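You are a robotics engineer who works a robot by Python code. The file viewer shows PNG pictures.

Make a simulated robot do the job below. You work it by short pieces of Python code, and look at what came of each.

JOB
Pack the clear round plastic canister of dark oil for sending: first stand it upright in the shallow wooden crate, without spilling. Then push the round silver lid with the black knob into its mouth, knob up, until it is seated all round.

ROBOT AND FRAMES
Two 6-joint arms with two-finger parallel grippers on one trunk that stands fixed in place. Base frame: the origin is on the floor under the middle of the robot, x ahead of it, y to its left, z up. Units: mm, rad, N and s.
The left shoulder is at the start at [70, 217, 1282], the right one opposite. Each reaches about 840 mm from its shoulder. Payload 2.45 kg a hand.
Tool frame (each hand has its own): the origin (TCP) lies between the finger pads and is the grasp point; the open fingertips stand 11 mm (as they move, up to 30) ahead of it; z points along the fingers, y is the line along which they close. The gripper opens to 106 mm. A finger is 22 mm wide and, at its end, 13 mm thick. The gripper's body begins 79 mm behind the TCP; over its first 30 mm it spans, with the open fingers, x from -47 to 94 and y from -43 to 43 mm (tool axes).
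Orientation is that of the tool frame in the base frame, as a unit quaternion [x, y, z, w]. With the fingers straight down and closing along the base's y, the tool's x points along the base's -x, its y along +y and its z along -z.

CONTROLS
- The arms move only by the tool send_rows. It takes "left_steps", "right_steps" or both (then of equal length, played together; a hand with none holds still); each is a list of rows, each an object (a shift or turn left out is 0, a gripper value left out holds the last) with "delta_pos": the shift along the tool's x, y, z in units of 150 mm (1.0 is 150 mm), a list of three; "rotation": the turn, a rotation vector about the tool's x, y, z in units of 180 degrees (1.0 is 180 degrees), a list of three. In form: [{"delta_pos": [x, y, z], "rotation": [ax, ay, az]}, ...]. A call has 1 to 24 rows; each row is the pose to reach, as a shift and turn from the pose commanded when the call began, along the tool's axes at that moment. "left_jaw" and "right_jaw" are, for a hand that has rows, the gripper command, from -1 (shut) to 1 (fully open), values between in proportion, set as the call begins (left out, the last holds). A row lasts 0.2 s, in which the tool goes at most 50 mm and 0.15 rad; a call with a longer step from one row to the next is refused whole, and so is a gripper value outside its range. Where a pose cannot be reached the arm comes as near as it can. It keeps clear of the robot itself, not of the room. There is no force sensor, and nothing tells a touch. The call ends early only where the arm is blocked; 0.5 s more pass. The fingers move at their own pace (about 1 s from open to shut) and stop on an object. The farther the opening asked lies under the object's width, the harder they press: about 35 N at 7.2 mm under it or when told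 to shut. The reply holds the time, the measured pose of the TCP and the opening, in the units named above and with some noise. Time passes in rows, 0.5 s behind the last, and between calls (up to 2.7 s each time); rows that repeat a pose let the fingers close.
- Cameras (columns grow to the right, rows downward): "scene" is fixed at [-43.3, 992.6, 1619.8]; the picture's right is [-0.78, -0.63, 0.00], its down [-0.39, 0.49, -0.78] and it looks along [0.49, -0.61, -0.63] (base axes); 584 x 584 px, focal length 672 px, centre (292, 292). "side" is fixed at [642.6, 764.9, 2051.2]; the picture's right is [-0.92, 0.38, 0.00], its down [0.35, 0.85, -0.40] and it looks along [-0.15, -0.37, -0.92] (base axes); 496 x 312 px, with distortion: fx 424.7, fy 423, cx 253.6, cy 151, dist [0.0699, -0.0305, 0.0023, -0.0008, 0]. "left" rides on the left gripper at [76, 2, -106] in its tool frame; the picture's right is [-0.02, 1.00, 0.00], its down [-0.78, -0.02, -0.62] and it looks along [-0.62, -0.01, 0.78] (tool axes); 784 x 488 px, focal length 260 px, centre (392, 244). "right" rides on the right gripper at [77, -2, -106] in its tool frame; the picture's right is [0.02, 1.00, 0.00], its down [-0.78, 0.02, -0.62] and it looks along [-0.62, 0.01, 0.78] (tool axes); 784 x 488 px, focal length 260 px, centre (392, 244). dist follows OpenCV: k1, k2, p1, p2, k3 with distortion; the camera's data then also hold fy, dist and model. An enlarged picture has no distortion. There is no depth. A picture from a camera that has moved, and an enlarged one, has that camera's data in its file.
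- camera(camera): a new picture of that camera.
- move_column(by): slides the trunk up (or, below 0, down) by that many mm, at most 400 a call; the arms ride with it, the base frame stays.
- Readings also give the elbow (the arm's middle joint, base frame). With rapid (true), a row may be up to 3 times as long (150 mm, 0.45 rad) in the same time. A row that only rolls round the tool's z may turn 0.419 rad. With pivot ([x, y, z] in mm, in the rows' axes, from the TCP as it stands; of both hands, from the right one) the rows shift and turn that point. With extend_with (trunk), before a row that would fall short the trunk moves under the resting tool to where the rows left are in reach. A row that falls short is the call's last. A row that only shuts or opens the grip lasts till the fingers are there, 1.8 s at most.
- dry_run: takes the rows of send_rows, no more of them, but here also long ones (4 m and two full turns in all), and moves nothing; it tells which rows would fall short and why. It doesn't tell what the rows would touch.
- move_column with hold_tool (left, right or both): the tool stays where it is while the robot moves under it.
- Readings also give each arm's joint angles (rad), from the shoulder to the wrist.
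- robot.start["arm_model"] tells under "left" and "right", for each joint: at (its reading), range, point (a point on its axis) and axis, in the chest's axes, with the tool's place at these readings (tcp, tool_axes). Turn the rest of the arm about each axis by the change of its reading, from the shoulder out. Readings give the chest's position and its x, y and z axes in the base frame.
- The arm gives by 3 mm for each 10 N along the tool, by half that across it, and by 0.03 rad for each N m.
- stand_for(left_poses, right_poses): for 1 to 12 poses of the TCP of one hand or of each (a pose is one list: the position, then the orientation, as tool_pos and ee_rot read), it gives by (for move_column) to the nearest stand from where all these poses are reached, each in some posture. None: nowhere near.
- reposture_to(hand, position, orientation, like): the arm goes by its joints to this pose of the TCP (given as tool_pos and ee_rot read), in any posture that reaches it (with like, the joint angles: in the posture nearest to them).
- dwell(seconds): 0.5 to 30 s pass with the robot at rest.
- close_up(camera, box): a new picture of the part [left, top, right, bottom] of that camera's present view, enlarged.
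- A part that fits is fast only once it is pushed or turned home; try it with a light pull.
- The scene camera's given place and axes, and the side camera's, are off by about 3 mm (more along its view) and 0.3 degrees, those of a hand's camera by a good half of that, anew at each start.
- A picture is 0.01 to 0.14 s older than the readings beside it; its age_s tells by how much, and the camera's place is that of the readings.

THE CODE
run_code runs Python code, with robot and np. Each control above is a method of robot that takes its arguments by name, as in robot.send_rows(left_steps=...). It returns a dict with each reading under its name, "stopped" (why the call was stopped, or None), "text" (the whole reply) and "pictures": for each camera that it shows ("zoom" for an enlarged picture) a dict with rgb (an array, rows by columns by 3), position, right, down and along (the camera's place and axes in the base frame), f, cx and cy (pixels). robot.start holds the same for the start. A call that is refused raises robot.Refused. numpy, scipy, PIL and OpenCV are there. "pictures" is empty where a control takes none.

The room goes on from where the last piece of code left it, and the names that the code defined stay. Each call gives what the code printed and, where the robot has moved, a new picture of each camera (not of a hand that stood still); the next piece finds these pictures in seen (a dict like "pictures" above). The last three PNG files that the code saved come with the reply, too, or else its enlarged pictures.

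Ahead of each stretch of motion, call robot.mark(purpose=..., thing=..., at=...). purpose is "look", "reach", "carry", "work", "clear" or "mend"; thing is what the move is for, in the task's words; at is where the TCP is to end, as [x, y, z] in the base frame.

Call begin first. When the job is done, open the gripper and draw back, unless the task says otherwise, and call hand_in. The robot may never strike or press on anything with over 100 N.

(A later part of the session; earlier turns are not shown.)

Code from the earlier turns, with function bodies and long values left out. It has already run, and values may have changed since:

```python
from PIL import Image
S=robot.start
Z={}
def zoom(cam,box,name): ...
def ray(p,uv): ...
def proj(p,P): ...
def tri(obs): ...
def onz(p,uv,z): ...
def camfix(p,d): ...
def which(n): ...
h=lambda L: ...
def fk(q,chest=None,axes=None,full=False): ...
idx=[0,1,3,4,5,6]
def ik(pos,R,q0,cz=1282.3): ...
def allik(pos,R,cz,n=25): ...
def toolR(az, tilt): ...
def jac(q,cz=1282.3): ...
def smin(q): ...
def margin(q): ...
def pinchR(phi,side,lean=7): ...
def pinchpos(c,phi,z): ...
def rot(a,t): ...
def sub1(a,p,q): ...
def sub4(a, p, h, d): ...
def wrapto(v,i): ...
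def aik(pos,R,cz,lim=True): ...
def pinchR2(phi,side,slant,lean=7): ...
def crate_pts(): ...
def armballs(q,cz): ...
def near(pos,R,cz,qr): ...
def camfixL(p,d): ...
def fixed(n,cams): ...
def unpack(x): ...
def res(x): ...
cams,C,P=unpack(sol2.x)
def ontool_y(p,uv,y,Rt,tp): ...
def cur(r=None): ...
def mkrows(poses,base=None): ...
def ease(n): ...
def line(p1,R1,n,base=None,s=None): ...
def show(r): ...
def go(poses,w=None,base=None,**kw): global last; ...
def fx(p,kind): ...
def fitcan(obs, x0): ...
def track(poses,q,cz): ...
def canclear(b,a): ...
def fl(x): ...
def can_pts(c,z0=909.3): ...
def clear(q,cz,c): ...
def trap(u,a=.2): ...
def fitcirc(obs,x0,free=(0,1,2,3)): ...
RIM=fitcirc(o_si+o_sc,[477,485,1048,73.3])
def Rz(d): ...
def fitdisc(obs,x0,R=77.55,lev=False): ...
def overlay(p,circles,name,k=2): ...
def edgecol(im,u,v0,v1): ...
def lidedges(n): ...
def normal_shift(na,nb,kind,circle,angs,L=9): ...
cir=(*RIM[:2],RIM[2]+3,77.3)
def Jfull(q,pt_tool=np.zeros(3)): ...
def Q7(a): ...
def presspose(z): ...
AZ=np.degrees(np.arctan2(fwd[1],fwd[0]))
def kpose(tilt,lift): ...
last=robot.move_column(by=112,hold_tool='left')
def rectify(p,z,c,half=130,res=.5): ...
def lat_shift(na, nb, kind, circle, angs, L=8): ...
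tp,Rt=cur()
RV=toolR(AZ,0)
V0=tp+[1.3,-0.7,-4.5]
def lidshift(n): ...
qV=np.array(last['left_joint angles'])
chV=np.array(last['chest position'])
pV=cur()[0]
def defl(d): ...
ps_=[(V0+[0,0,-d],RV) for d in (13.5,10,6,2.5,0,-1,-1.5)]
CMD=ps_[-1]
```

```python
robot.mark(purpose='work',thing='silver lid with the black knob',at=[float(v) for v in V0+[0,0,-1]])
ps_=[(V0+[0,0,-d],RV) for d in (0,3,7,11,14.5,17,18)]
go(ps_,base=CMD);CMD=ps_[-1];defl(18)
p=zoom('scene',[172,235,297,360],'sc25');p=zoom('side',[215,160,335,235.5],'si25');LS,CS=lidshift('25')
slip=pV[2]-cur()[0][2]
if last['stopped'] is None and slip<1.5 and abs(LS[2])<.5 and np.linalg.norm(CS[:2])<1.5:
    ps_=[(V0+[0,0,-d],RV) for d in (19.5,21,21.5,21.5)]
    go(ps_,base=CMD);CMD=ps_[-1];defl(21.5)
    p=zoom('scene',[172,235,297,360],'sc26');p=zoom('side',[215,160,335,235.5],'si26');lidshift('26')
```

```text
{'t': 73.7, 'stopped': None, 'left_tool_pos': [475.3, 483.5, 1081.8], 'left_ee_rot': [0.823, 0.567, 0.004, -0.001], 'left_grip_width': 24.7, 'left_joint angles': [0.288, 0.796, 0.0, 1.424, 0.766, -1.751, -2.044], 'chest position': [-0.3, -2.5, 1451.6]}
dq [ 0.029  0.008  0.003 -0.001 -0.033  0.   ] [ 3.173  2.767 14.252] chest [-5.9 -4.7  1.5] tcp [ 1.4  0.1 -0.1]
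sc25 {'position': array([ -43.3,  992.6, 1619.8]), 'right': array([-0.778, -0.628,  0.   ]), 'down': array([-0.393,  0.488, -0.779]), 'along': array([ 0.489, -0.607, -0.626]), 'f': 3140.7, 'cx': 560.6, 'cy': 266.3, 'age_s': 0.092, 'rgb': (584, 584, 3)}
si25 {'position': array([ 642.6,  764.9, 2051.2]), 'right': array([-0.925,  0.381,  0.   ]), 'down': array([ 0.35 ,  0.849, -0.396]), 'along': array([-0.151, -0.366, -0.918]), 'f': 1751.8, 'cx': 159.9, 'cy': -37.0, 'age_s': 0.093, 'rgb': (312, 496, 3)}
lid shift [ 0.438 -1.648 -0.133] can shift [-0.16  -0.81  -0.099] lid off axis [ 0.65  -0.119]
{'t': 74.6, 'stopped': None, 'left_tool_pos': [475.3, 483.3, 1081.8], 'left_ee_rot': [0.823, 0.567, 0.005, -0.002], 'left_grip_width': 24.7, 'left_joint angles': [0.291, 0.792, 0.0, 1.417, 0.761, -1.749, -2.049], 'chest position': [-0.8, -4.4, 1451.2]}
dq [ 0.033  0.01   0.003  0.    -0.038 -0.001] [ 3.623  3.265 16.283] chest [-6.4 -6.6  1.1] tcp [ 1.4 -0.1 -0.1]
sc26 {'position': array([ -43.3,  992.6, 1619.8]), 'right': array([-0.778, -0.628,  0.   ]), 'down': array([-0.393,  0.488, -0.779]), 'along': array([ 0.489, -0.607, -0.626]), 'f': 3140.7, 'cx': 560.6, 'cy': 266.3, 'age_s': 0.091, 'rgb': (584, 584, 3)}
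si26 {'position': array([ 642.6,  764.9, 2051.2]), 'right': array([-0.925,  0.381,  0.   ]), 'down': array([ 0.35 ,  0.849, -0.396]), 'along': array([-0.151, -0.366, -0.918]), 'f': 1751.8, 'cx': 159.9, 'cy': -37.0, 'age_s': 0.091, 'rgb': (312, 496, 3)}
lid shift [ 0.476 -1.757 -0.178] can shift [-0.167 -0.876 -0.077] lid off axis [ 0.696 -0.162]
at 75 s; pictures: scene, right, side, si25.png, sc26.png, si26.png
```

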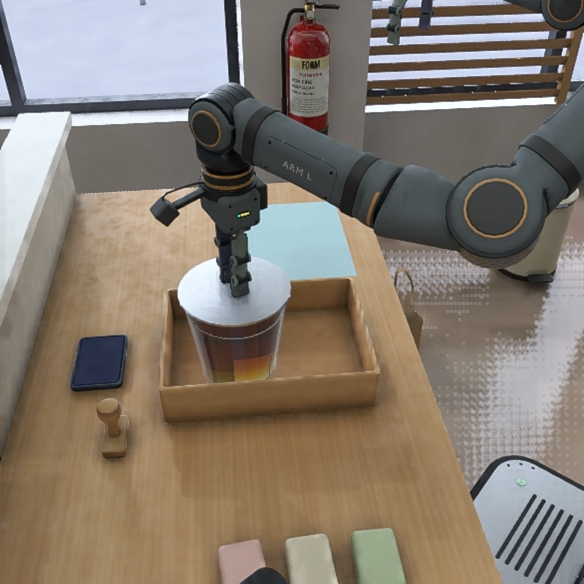

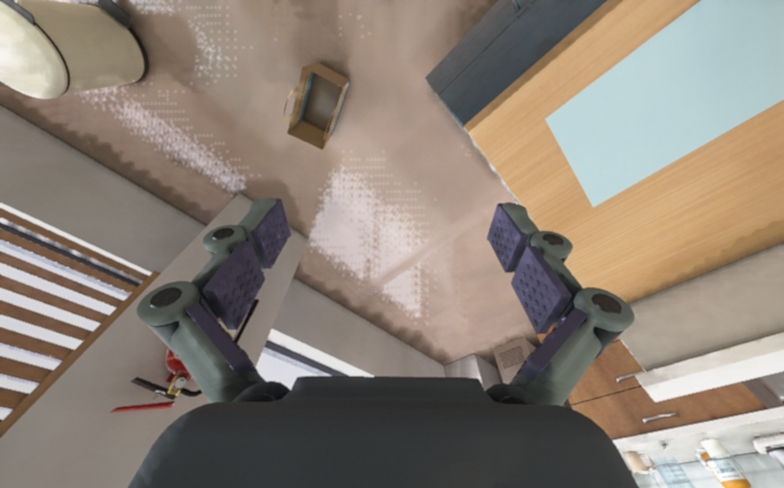

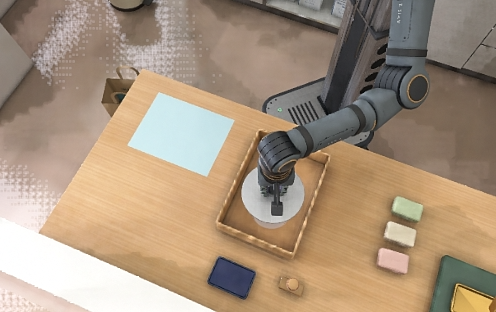

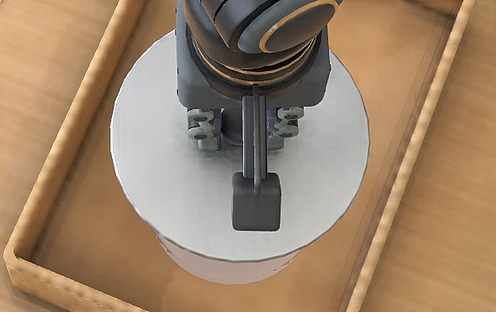

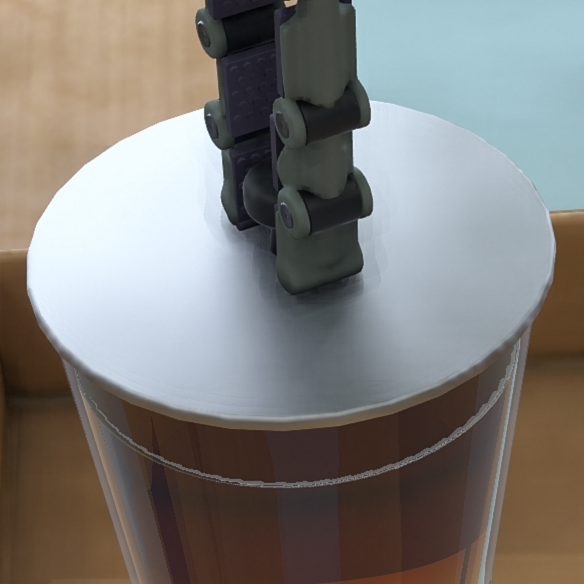

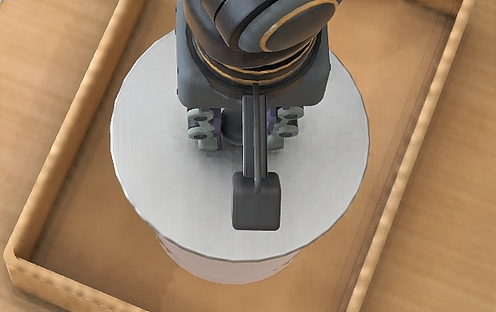

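```python
robot.mark(purpose='work',thing='silver lid with the black knob',at=[float(v) for v in V0+[0,0,1.5]])
ps_=[(V0+[0,0,-d],RV) for d in (19.5,15,10,5,1.5,-0.5,-1.5)]
go(ps_,base=CMD);CMD=ps_[-1]
defl(-1.5)
p=zoom('scene',[172,235,297,360],'sc27');p=zoom('side',[215,160,335,235.5],'si27');lidshift('27')
print(normal_shift('sc26','sc27','sc',cir,[-30,-15,0,15,80,100,120,140,160,180,195,250,265]))
p=zoom('left',[295,120,497,246],'l27')
```

```text
{'t': 76.1, 'stopped': None, 'left_tool_pos': [475.3, 483.2, 1082.4], 'left_ee_rot': [0.824, 0.566, 0.0, 0.001], 'left_grip_width': 24.7, 'left_joint angles': [0.269, 0.817, 0.0, 1.452, 0.796, -1.756, -2.025], 'chest position': [5.9, 1.9, 1450.7]}
dq [-0.001 -0.    -0.002 -0.002 -0.001 -0.002] [-1.009  0.842 -0.993] chest [ 0.3 -0.3  0.6] tcp [ 1.4 -0.2  0.5]
sc27 {'position': array([ -43.3,  992.6, 1619.8]), 'right': array([-0.778, -0.628,  0.   ]), 'down': array([-0.393,  0.488, -0.779]), 'along': array([ 0.489, -0.607, -0.626]), 'f': 3140.7, 'cx': 560.6, 'cy': 266.3, 'age_s': 0.088, 'rgb': (584, 584, 3)}
si27 {'position': array([ 642.6,  764.9, 2051.2]), 'right': array([-0.925,  0.381,  0.   ]), 'down': array([ 0.35 ,  0.849, -0.396]), 'along': array([-0.151, -0.366, -0.918]), 'f': 1751.8, 'cx': 159.9, 'cy': -37.0, 'age_s': 0.089, 'rgb': (312, 496, 3)}
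lid shift [ 0.582 -1.191  0.035] can shift [-0.11  -0.889 -0.039] lid off axis [0.745 0.417]
[(-30, 0.1, 0.04), (-15, 0.4, 0.16), (0, 0.6, 0.25), (15, 0.9, 0.44), (80, 1.5, -0.83), (100, 1.2, -0.49), (120, 0.6, -0.22), (140, -0.0, 0.0), (160, -0.6, 0.23), (180, -1.2, 0.55), (195, -0.8, 0.5), (250, -0.9, -0.49), (265, -0.9, -0.4)]
l27 {'position': array([ 505. ,  555.3, 1189.2]), 'right': array([ 0.925, -0.379,  0.002]), 'down': array([-0.297, -0.724,  0.623]), 'along': array([-0.235, -0.577, -0.782]), 'f': 1006.7, 'cx': 376.5, 'cy': 480.3, 'age_s': 0.062, 'rgb': (488, 784, 3)}
at 76 s; pictures: scene, right, side, sc27.png, si27.png, l27.png
```

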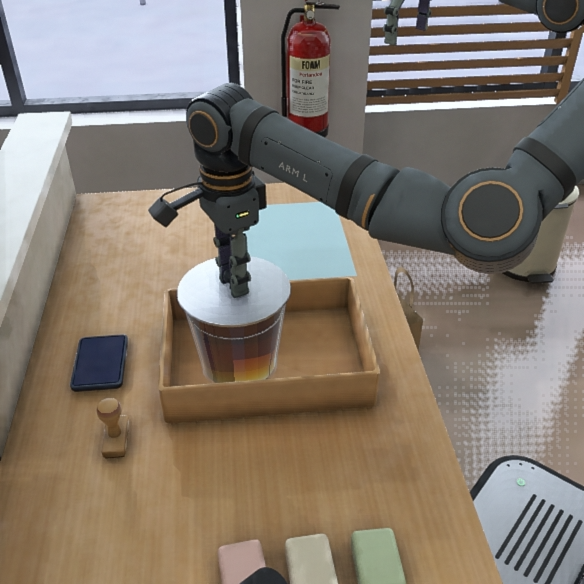

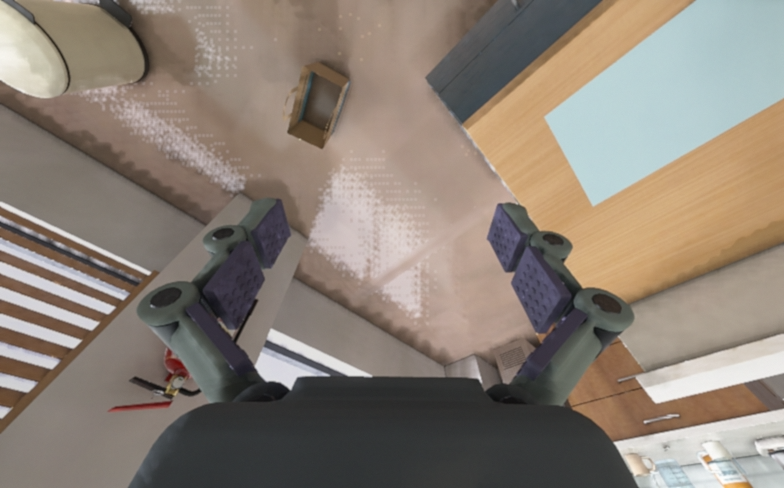

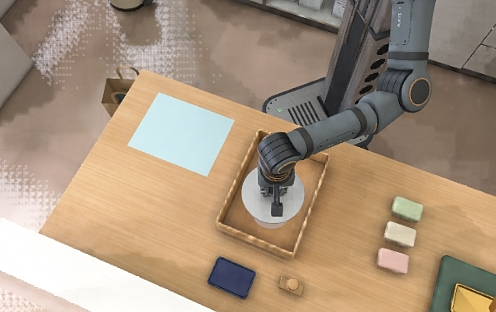

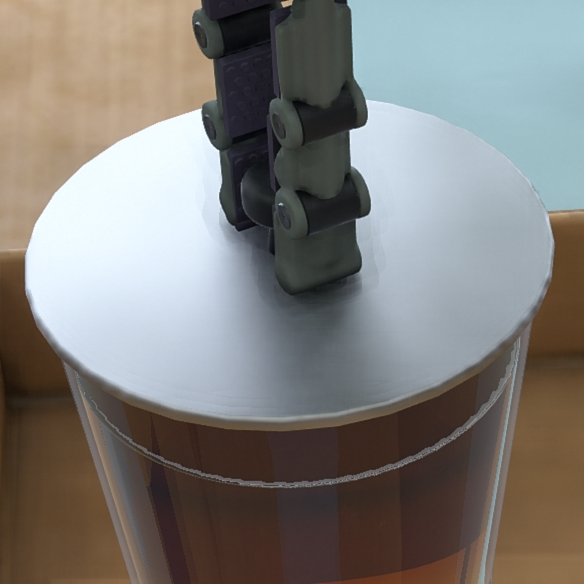

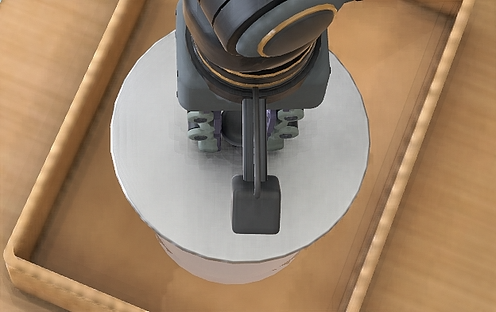

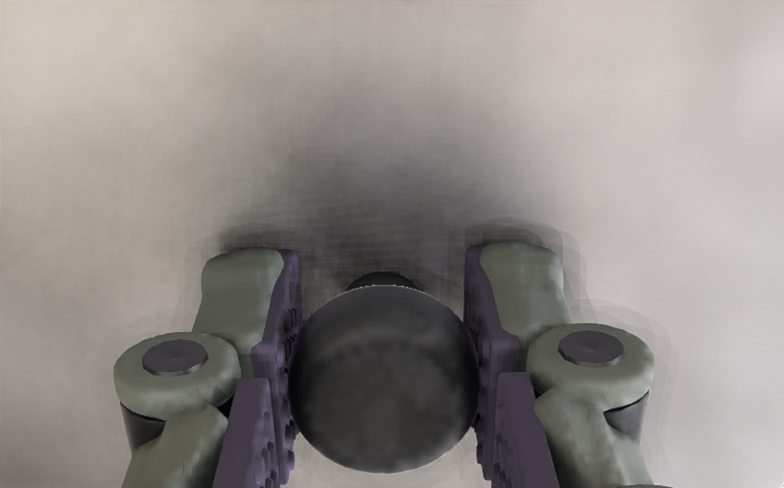

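```python
robot.mark(purpose='work',thing='silver lid with the black knob',at=[float(v) for v in V0+[0,0,2.6]])
ps_=[(V0+[0,0,-d],RV) for d in (-2.1,-2.6)]
go(ps_,base=CMD);CMD=ps_[-1]
defl(-2.6)
p=zoom('scene',[172,235,297,360],'sc28');p=zoom('side',[215,160,335,235.5],'si28');lidshift('28')
print(normal_shift('sc27','sc28','sc',cir,[-30,-15,0,15,80,100,120,140,160,180,195,250,265]))
```

```text
{'t': 76.7, 'stopped': None, 'left_tool_pos': [475.0, 483.4, 1084.2], 'left_ee_rot': [0.824, 0.566, -0.001, 0.0], 'left_grip_width': 24.7, 'left_joint angles': [0.271, 0.819, 0.0, 1.454, 0.799, -1.759, -2.023], 'chest position': [5.8, 1.9, 1451.0]}
dq [ 0.     0.    -0.002 -0.001 -0.002 -0.001] [-0.704  0.686 -0.326] chest [ 0.2 -0.3  0.9] tcp [1.1 0.  2.3]
sc28 {'position': array([ -43.3,  992.6, 1619.8]), 'right': array([-0.778, -0.628,  0.   ]), 'down': array([-0.393,  0.488, -0.779]), 'along': array([ 0.489, -0.607, -0.626]), 'f': 3140.7, 'cx': 560.6, 'cy': 266.3, 'age_s': 0.087, 'rgb': (584, 584, 3)}
si28 {'position': array([ 642.6,  764.9, 2051.2]), 'right': array([-0.925,  0.381,  0.   ]), 'down': array([ 0.35 ,  0.849, -0.396]), 'along': array([-0.151, -0.366, -0.918]), 'f': 1751.8, 'cx': 159.9, 'cy': -37.0, 'age_s': 0.088, 'rgb': (312, 496, 3)}
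lid shift [-0.201 -1.207  1.478] can shift [-0.128 -0.889 -0.026] lid off axis [-0.021  0.4  ]
[(-30, 3.3, 1.27), (-15, 2.7, 1.07), (0, 2.3, 0.97), (15, 1.8, 0.88), (80, -2.4, 1.32), (100, -3.3, 1.36), (120, -3.6, 1.34), (140, -3.7, 1.35), (160, -3.4, 1.32), (180, -2.7, 1.24), (195, -1.8, 1.13), (250, 2.6, 1.43), (265, 3.3, 1.48)]
at 77 s; pictures: scene, side, sc28.png, si28.png
```

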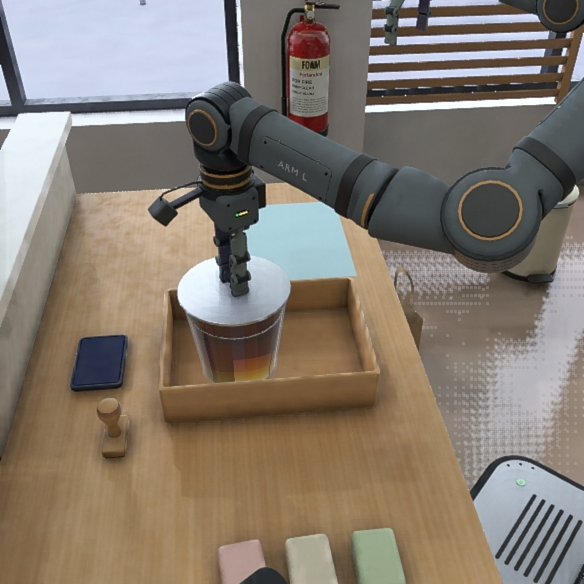

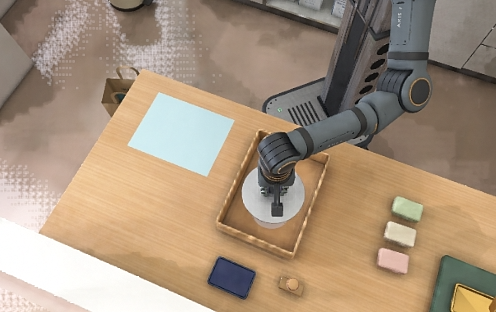

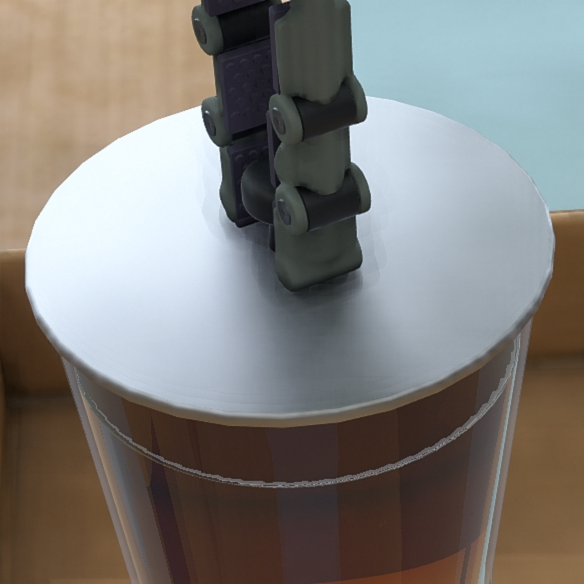

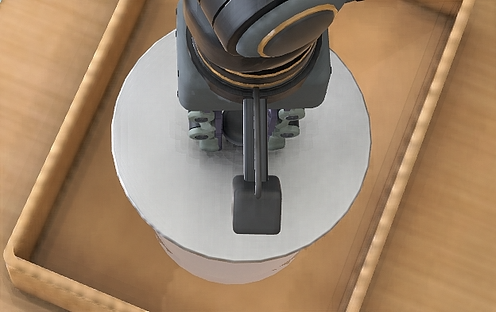

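```python
robot.mark(purpose='work',thing='silver lid with the black knob',at=[float(v) for v in V0])
V1=V0+[0,-0.3,-0.8]
ps_=[(V0+[0,-.15,1.2],RV),(V1+[0,0,.4],RV),(V1,RV)]
go(ps_,base=CMD);CMD=ps_[-1]
go([CMD],w=24.5,base=CMD)
go([CMD],w=32,base=CMD)
p=zoom('scene',[172,235,297,360],'sc29');p=zoom('side',[215,160,335,235.5],'si29');lidshift('29')
p=zoom('left',[295,120,497,246],'l29')
```

```text
{'t': 77.9, 'stopped': None, 'left_tool_pos': [475.5, 482.6, 1082.7], 'left_ee_rot': [0.824, 0.567, 0.001, 0.001], 'left_grip_width': 24.7, 'left_joint angles': [0.271, 0.812, 0.0, 1.452, 0.792, -1.754, -2.025], 'chest position': [4.9, 0.6, 1450.5]}
{'t': 79.0, 'stopped': None, 'left_tool_pos': [474.4, 483.2, 1081.4], 'left_ee_rot': [0.824, 0.566, 0.0, 0.0], 'left_grip_width': 24.7, 'left_joint angles': [0.271, 0.813, 0.0, 1.45, 0.792, -1.754, -2.026], 'chest position': [3.1, -0.6, 1450.5]}
{'t': 79.5, 'stopped': None, 'left_tool_pos': [474.5, 483.0, 1081.3], 'left_ee_rot': [0.824, 0.566, 0.0, 0.0], 'left_grip_width': 31.7, 'left_joint angles': [0.269, 0.813, 0.0, 1.452, 0.792, -1.756, -2.025], 'chest position': [3.5, -0.3, 1450.4]}
sc29 {'position': array([ -43.3,  992.6, 1619.8]), 'right': array([-0.778, -0.628,  0.   ]), 'down': array([-0.393,  0.488, -0.779]), 'along': array([ 0.489, -0.607, -0.626]), 'f': 3140.7, 'cx': 560.6, 'cy': 266.3, 'age_s': 0.082, 'rgb': (584, 584, 3)}
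si29 {'position': array([ 642.6,  764.9, 2051.2]), 'right': array([-0.925,  0.381,  0.   ]), 'down': array([ 0.35 ,  0.849, -0.396]), 'along': array([-0.151, -0.366, -0.918]), 'f': 1751.8, 'cx': 159.9, 'cy': -37.0, 'age_s': 0.083, 'rgb': (312, 496, 3)}
lid shift [-0.299 -1.282 -0.103] can shift [-0.158 -0.879 -0.001] lid off axis [-0.089  0.316]
l29 {'position': array([ 504.2,  554.2, 1188.3]), 'right': array([ 0.926, -0.377, -0.   ]), 'down': array([-0.294, -0.725,  0.623]), 'along': array([-0.235, -0.577, -0.782]), 'f': 1006.7, 'cx': 376.5, 'cy': 480.3, 'age_s': 0.089, 'rgb': (488, 784, 3)}
at 80 s; pictures: scene, left, side, sc29.png, si29.png, l29.png
```

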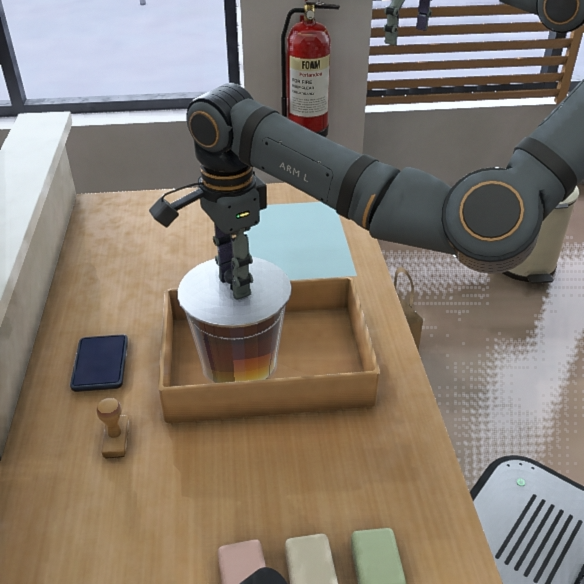

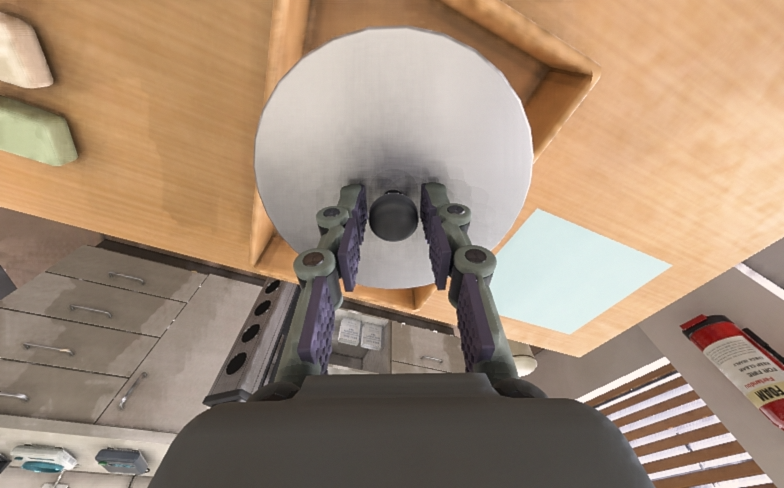

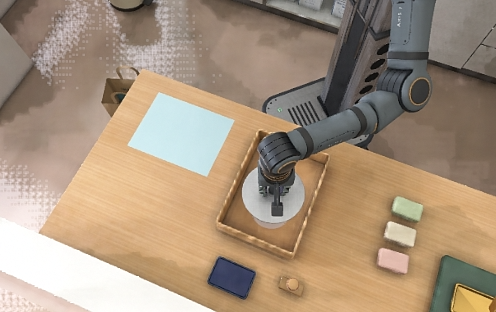

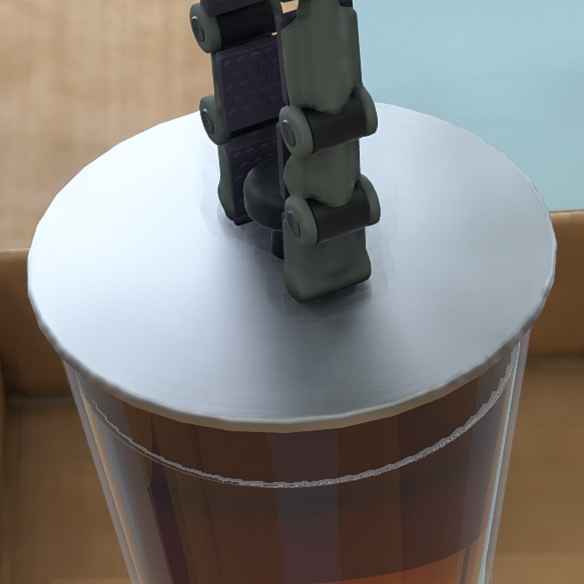

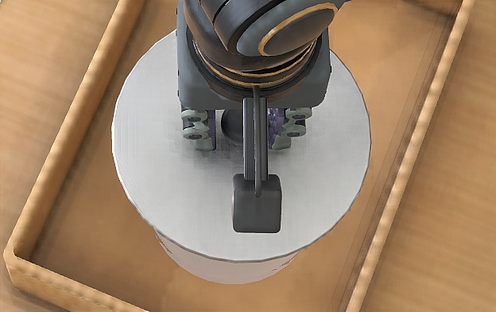

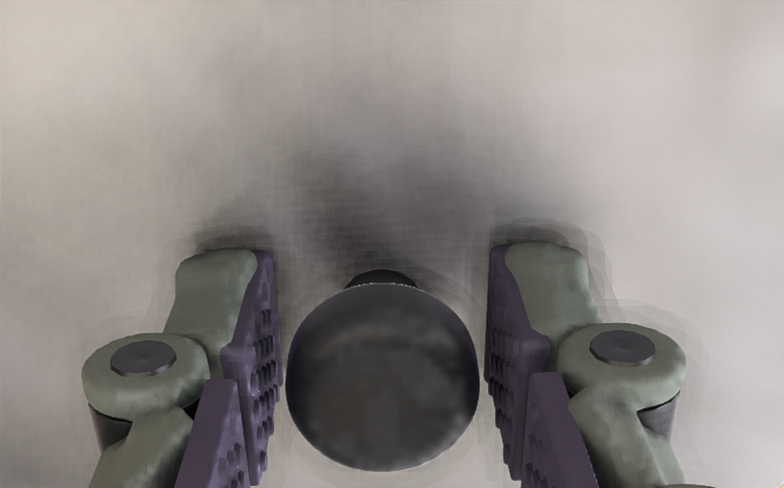

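```python
robot.mark(purpose='work',thing='silver lid with the black knob',at=[float(v) for v in V1])
B=V0+[0,-0.3,0]
ps_=[(B+[0,0,-d],RV) for d in (3,7,11.5,15.5,18.5,20.3,21,21,21)]
go(ps_,base=CMD);CMD=ps_[-1];defl(21)
p=zoom('scene',[172,235,297,360],'sc30');p=zoom('side',[215,160,335,235.5],'si30');lidshift('30')
assert last['stopped'] is None
END=B+[-10,-55,85];REND=toolR(AZ,10)
print('end pose',near(END,REND,1450,qV))
robot.mark(purpose='clear',thing='silver lid with the black knob',at=[float(v) for v in END])
ps_=[(B+[0,0,-d],RV) for d in (19,14.5,9,3.5,-2,-9,-20,-32,-38)]
go(ps_,base=CMD);CMD=ps_[-1]
p=zoom('scene',[172,235,297,360],'sc31');p=zoom('side',[215,160,335,235.5],'si31');lidshift('31')
```

```text
{'t': 81.7, 'stopped': None, 'left_tool_pos': [474.6, 481.3, 1082.0], 'left_ee_rot': [0.824, 0.567, 0.004, -0.004], 'left_grip_width': 33.8, 'left_joint angles': [0.291, 0.789, 0.0, 1.419, 0.756, -1.752, -2.049], 'chest position': [-0.8, -3.7, 1451.0]}
dq [ 0.033  0.006  0.004 -0.006 -0.04  -0.001] [ 3.432  2.526 15.475] chest [-6.4 -5.9  0.9] tcp [ 0.7 -2.1  0.1]
sc30 {'position': array([ -43.3,  992.6, 1619.8]), 'right': array([-0.778, -0.628,  0.   ]), 'down': array([-0.393,  0.488, -0.779]), 'along': array([ 0.489, -0.607, -0.626]), 'f': 3140.7, 'cx': 560.6, 'cy': 266.3, 'age_s': 0.061, 'rgb': (584, 584, 3)}
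si30 {'position': array([ 642.6,  764.9, 2051.2]), 'right': array([-0.925,  0.381,  0.   ]), 'down': array([ 0.35 ,  0.849, -0.396]), 'along': array([-0.151, -0.366, -0.918]), 'f': 1751.8, 'cx': 159.9, 'cy': -37.0, 'age_s': 0.095, 'rgb': (312, 496, 3)}
lid shift [-0.275 -1.514 -0.199] can shift [-0.181 -1.073 -0.019] lid off axis [-0.041  0.278]
end pose [ 0.257  0.817  0.     1.837  0.702 -1.97  -1.802]
{'t': 83.9, 'stopped': None, 'left_tool_pos': [474.2, 482.7, 1119.8], 'left_ee_rot': [0.824, 0.566, -0.001, 0.001], 'left_grip_width': 32.0, 'left_joint angles': [0.297, 0.869, 0.0, 1.508, 0.857, -1.826, -1.986], 'chest position': [6.7, 1.7, 1451.4]}
sc31 {'position': array([ -43.3,  992.6, 1619.8]), 'right': array([-0.778, -0.628,  0.   ]), 'down': array([-0.393,  0.488, -0.779]), 'along': array([ 0.489, -0.607, -0.626]), 'f': 3140.7, 'cx': 560.6, 'cy': 266.3, 'age_s': 0.091, 'rgb': (584, 584, 3)}
si31 {'position': array([ 642.6,  764.9, 2051.2]), 'right': array([-0.925,  0.381,  0.   ]), 'down': array([ 0.35 ,  0.849, -0.396]), 'along': array([-0.151, -0.366, -0.918]), 'f': 1751.8, 'cx': 159.9, 'cy': -37.0, 'age_s': 0.091, 'rgb': (312, 496, 3)}
lid shift [-0.264 -1.501 -0.002] can shift [-0.11  -1.145 -0.015] lid off axis [-0.101  0.363]
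at 84 s; pictures: scene, left, side, si30.png, sc31.png, si31.png
```

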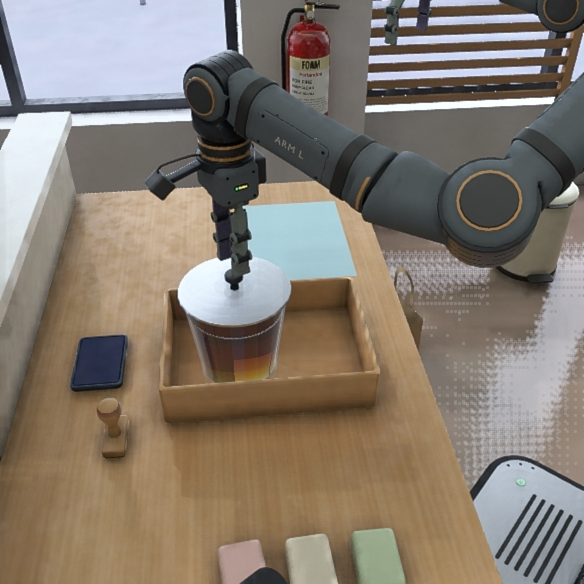

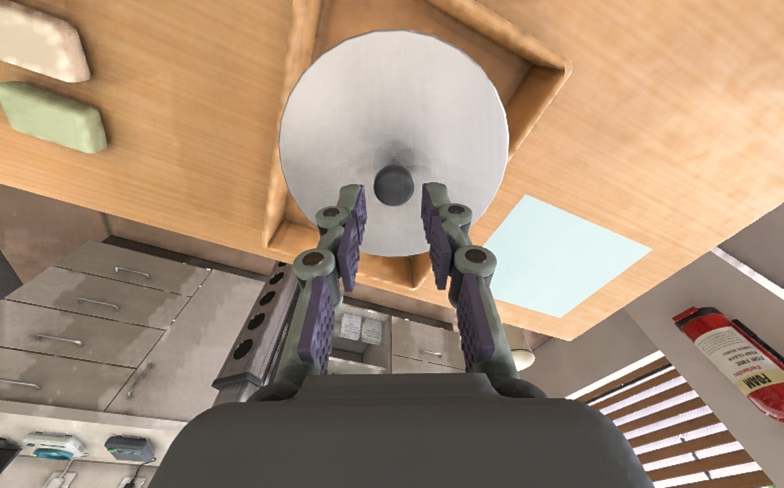

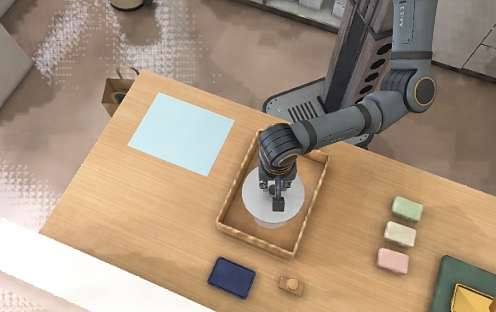

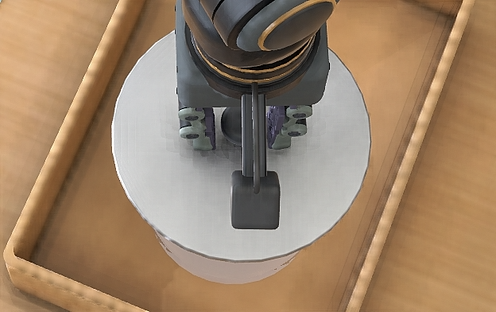

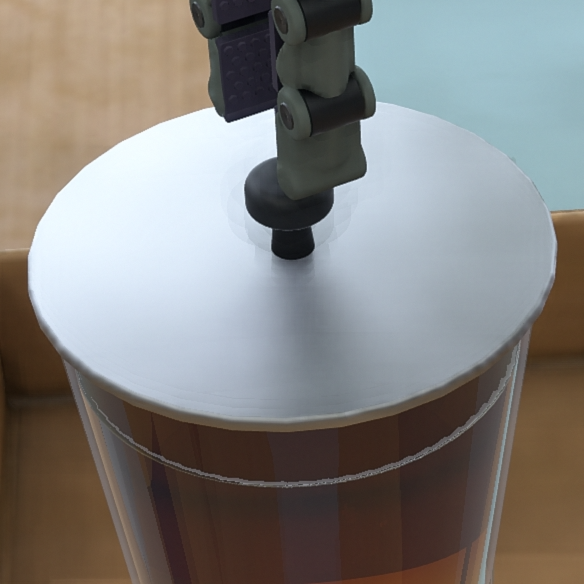

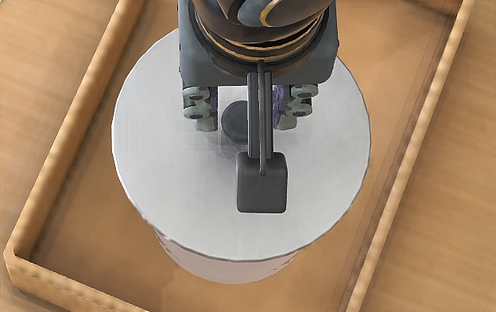

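```python
END=B+[15,-75,95];REND=toolR(AZ,28)
ps_=line(END,REND,8,base=CMD)
print([None if q is None else round(margin(q),2) for q in track(ps_,np.array(last['left_joint angles']),1450.5)])
robot.mark(purpose='clear',thing='silver lid with the black knob',at=[float(v) for v in END])
go(ps_,w=106,base=CMD)
p=zoom('scene',[172,235,297,360],'sc32');p=zoom('side',[215,160,335,235.5],'si32');lidshift('32')
a=S['pictures']['scene']['rgb'];b=robot.camera(camera='scene')['pictures']['scene']['rgb']
Image.fromarray(np.hstack([a,b])).save('before_after.png')
p=zoom('scene',[140,235,400,495],'sc32b')
```

```text
[np.float64(0.18), np.float64(0.17), np.float64(0.14), np.float64(0.09), np.float64(0.04), np.float64(0.01), None, None]
{'t': 86.0, 'stopped': None, 'left_tool_pos': [489.8, 411.9, 1171.9], 'left_ee_rot': [0.803, 0.549, 0.191, -0.129], 'left_grip_width': 105.4, 'left_joint angles': [0.279, 0.51, 0.0, 1.932, 0.084, -2.016, -1.993], 'chest position': [6.8, 1.4, 1451.4]}
sc32 {'position': array([ -43.3,  992.6, 1619.8]), 'right': array([-0.778, -0.628,  0.   ]), 'down': array([-0.393,  0.488, -0.779]), 'along': array([ 0.489, -0.607, -0.626]), 'f': 3140.7, 'cx': 560.6, 'cy': 266.3, 'age_s': 0.07, 'rgb': (584, 584, 3)}
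si32 {'position': array([ 642.6,  764.9, 2051.2]), 'right': array([-0.925,  0.381,  0.   ]), 'down': array([ 0.35 ,  0.849, -0.396]), 'along': array([-0.151, -0.366, -0.918]), 'f': 1751.8, 'cx': 159.9, 'cy': -37.0, 'age_s': 0.071, 'rgb': (312, 496, 3)}
lid shift [-0.278 -1.502  0.027] can shift [-0.11  -1.145 -0.015] lid off axis [-0.115  0.362]
sc32b {'position': array([ -43.3,  992.6, 1619.8]), 'right': array([-0.778, -0.628,  0.   ]), 'down': array([-0.393,  0.488, -0.779]), 'along': array([ 0.489, -0.607, -0.626]), 'f': 1510.0, 'cx': 341.4, 'cy': 128.0, 'age_s': 0.07, 'rgb': (584, 584, 3)}
at 86 s; pictures: scene, left, side, si32.png, before_after.png, sc32b.png
```

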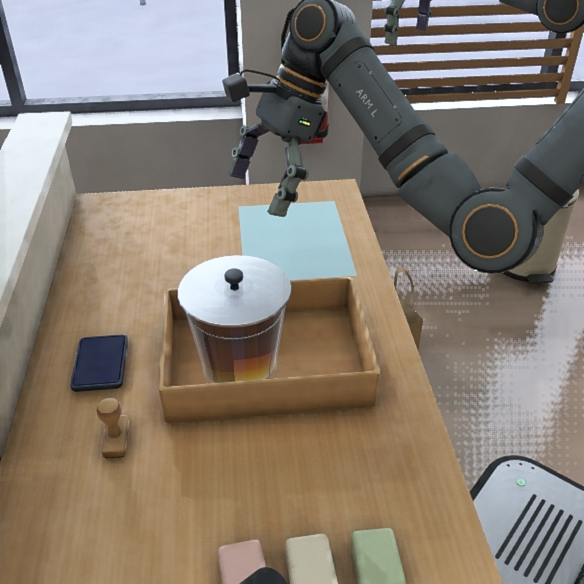

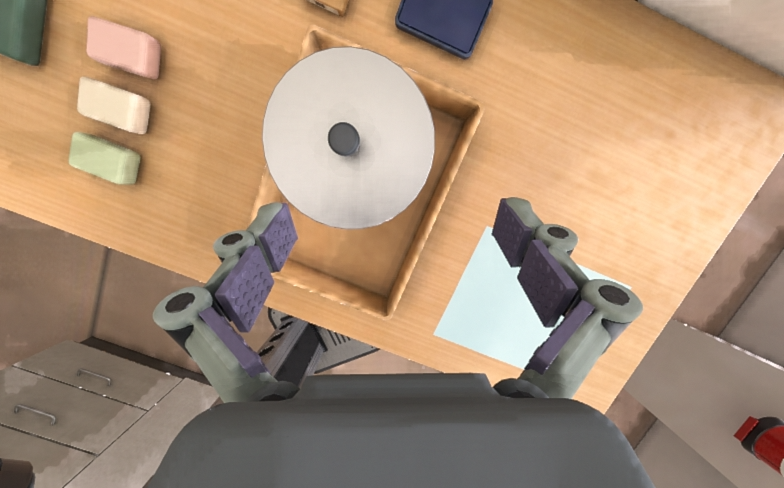

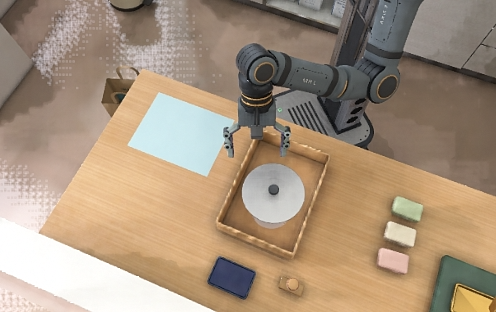

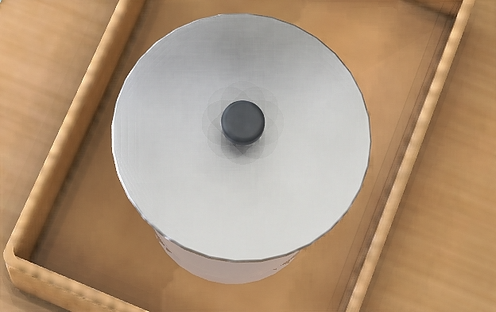

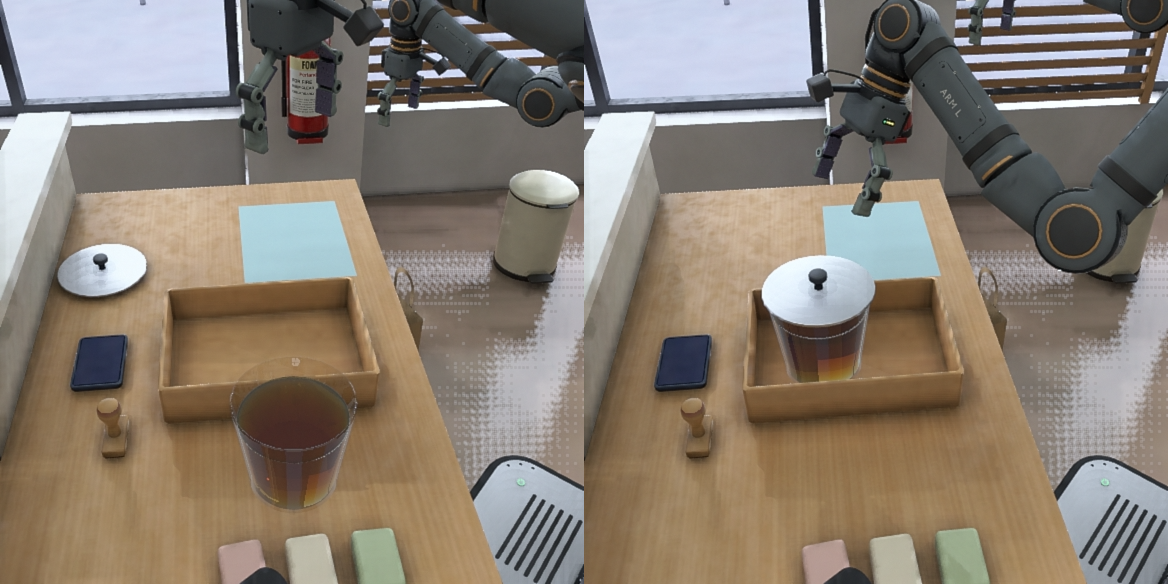

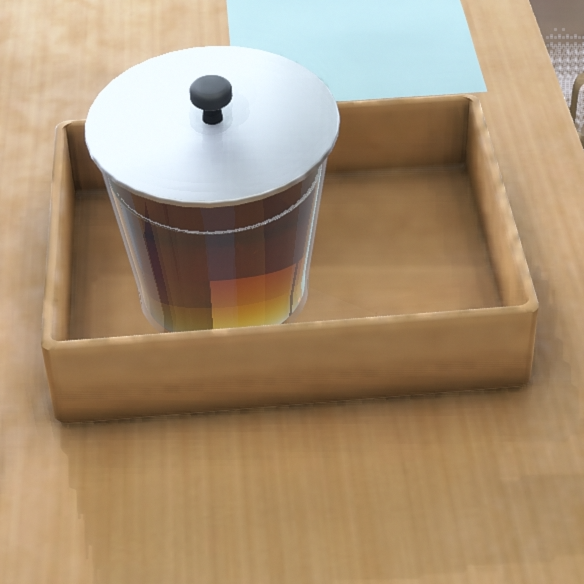

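```python
oo=[(fx(Z['si9_can2'],'si'),h([(470,24),(330,58),(215,165),(183,290),(215,430),(350,550),(480,580),(620,545),(730,440),(763,300),(725,160),(620,62)])),
    (fx(Z['sc9_can2'],'sc'),[(305,180),(160,215),(72,315),(120,412),(290,465),(450,415),(517,300),(440,205)])]
O=fitcirc(oo,[476.5,484,1017,66.4]);print('oil below rim now %.1f, at start %.1f'%(RIM[2]-O[2],C['rim'][2]-C['oil'][2]))
```

```text
[ 476.197  484.149 1017.667   66.741] rms 0.56
oil below rim now 28.3, at start 28.8
at 86 s; pictures: none, as the robot has not moved
```

Request:
hand_in()

```text
Handed in.
```

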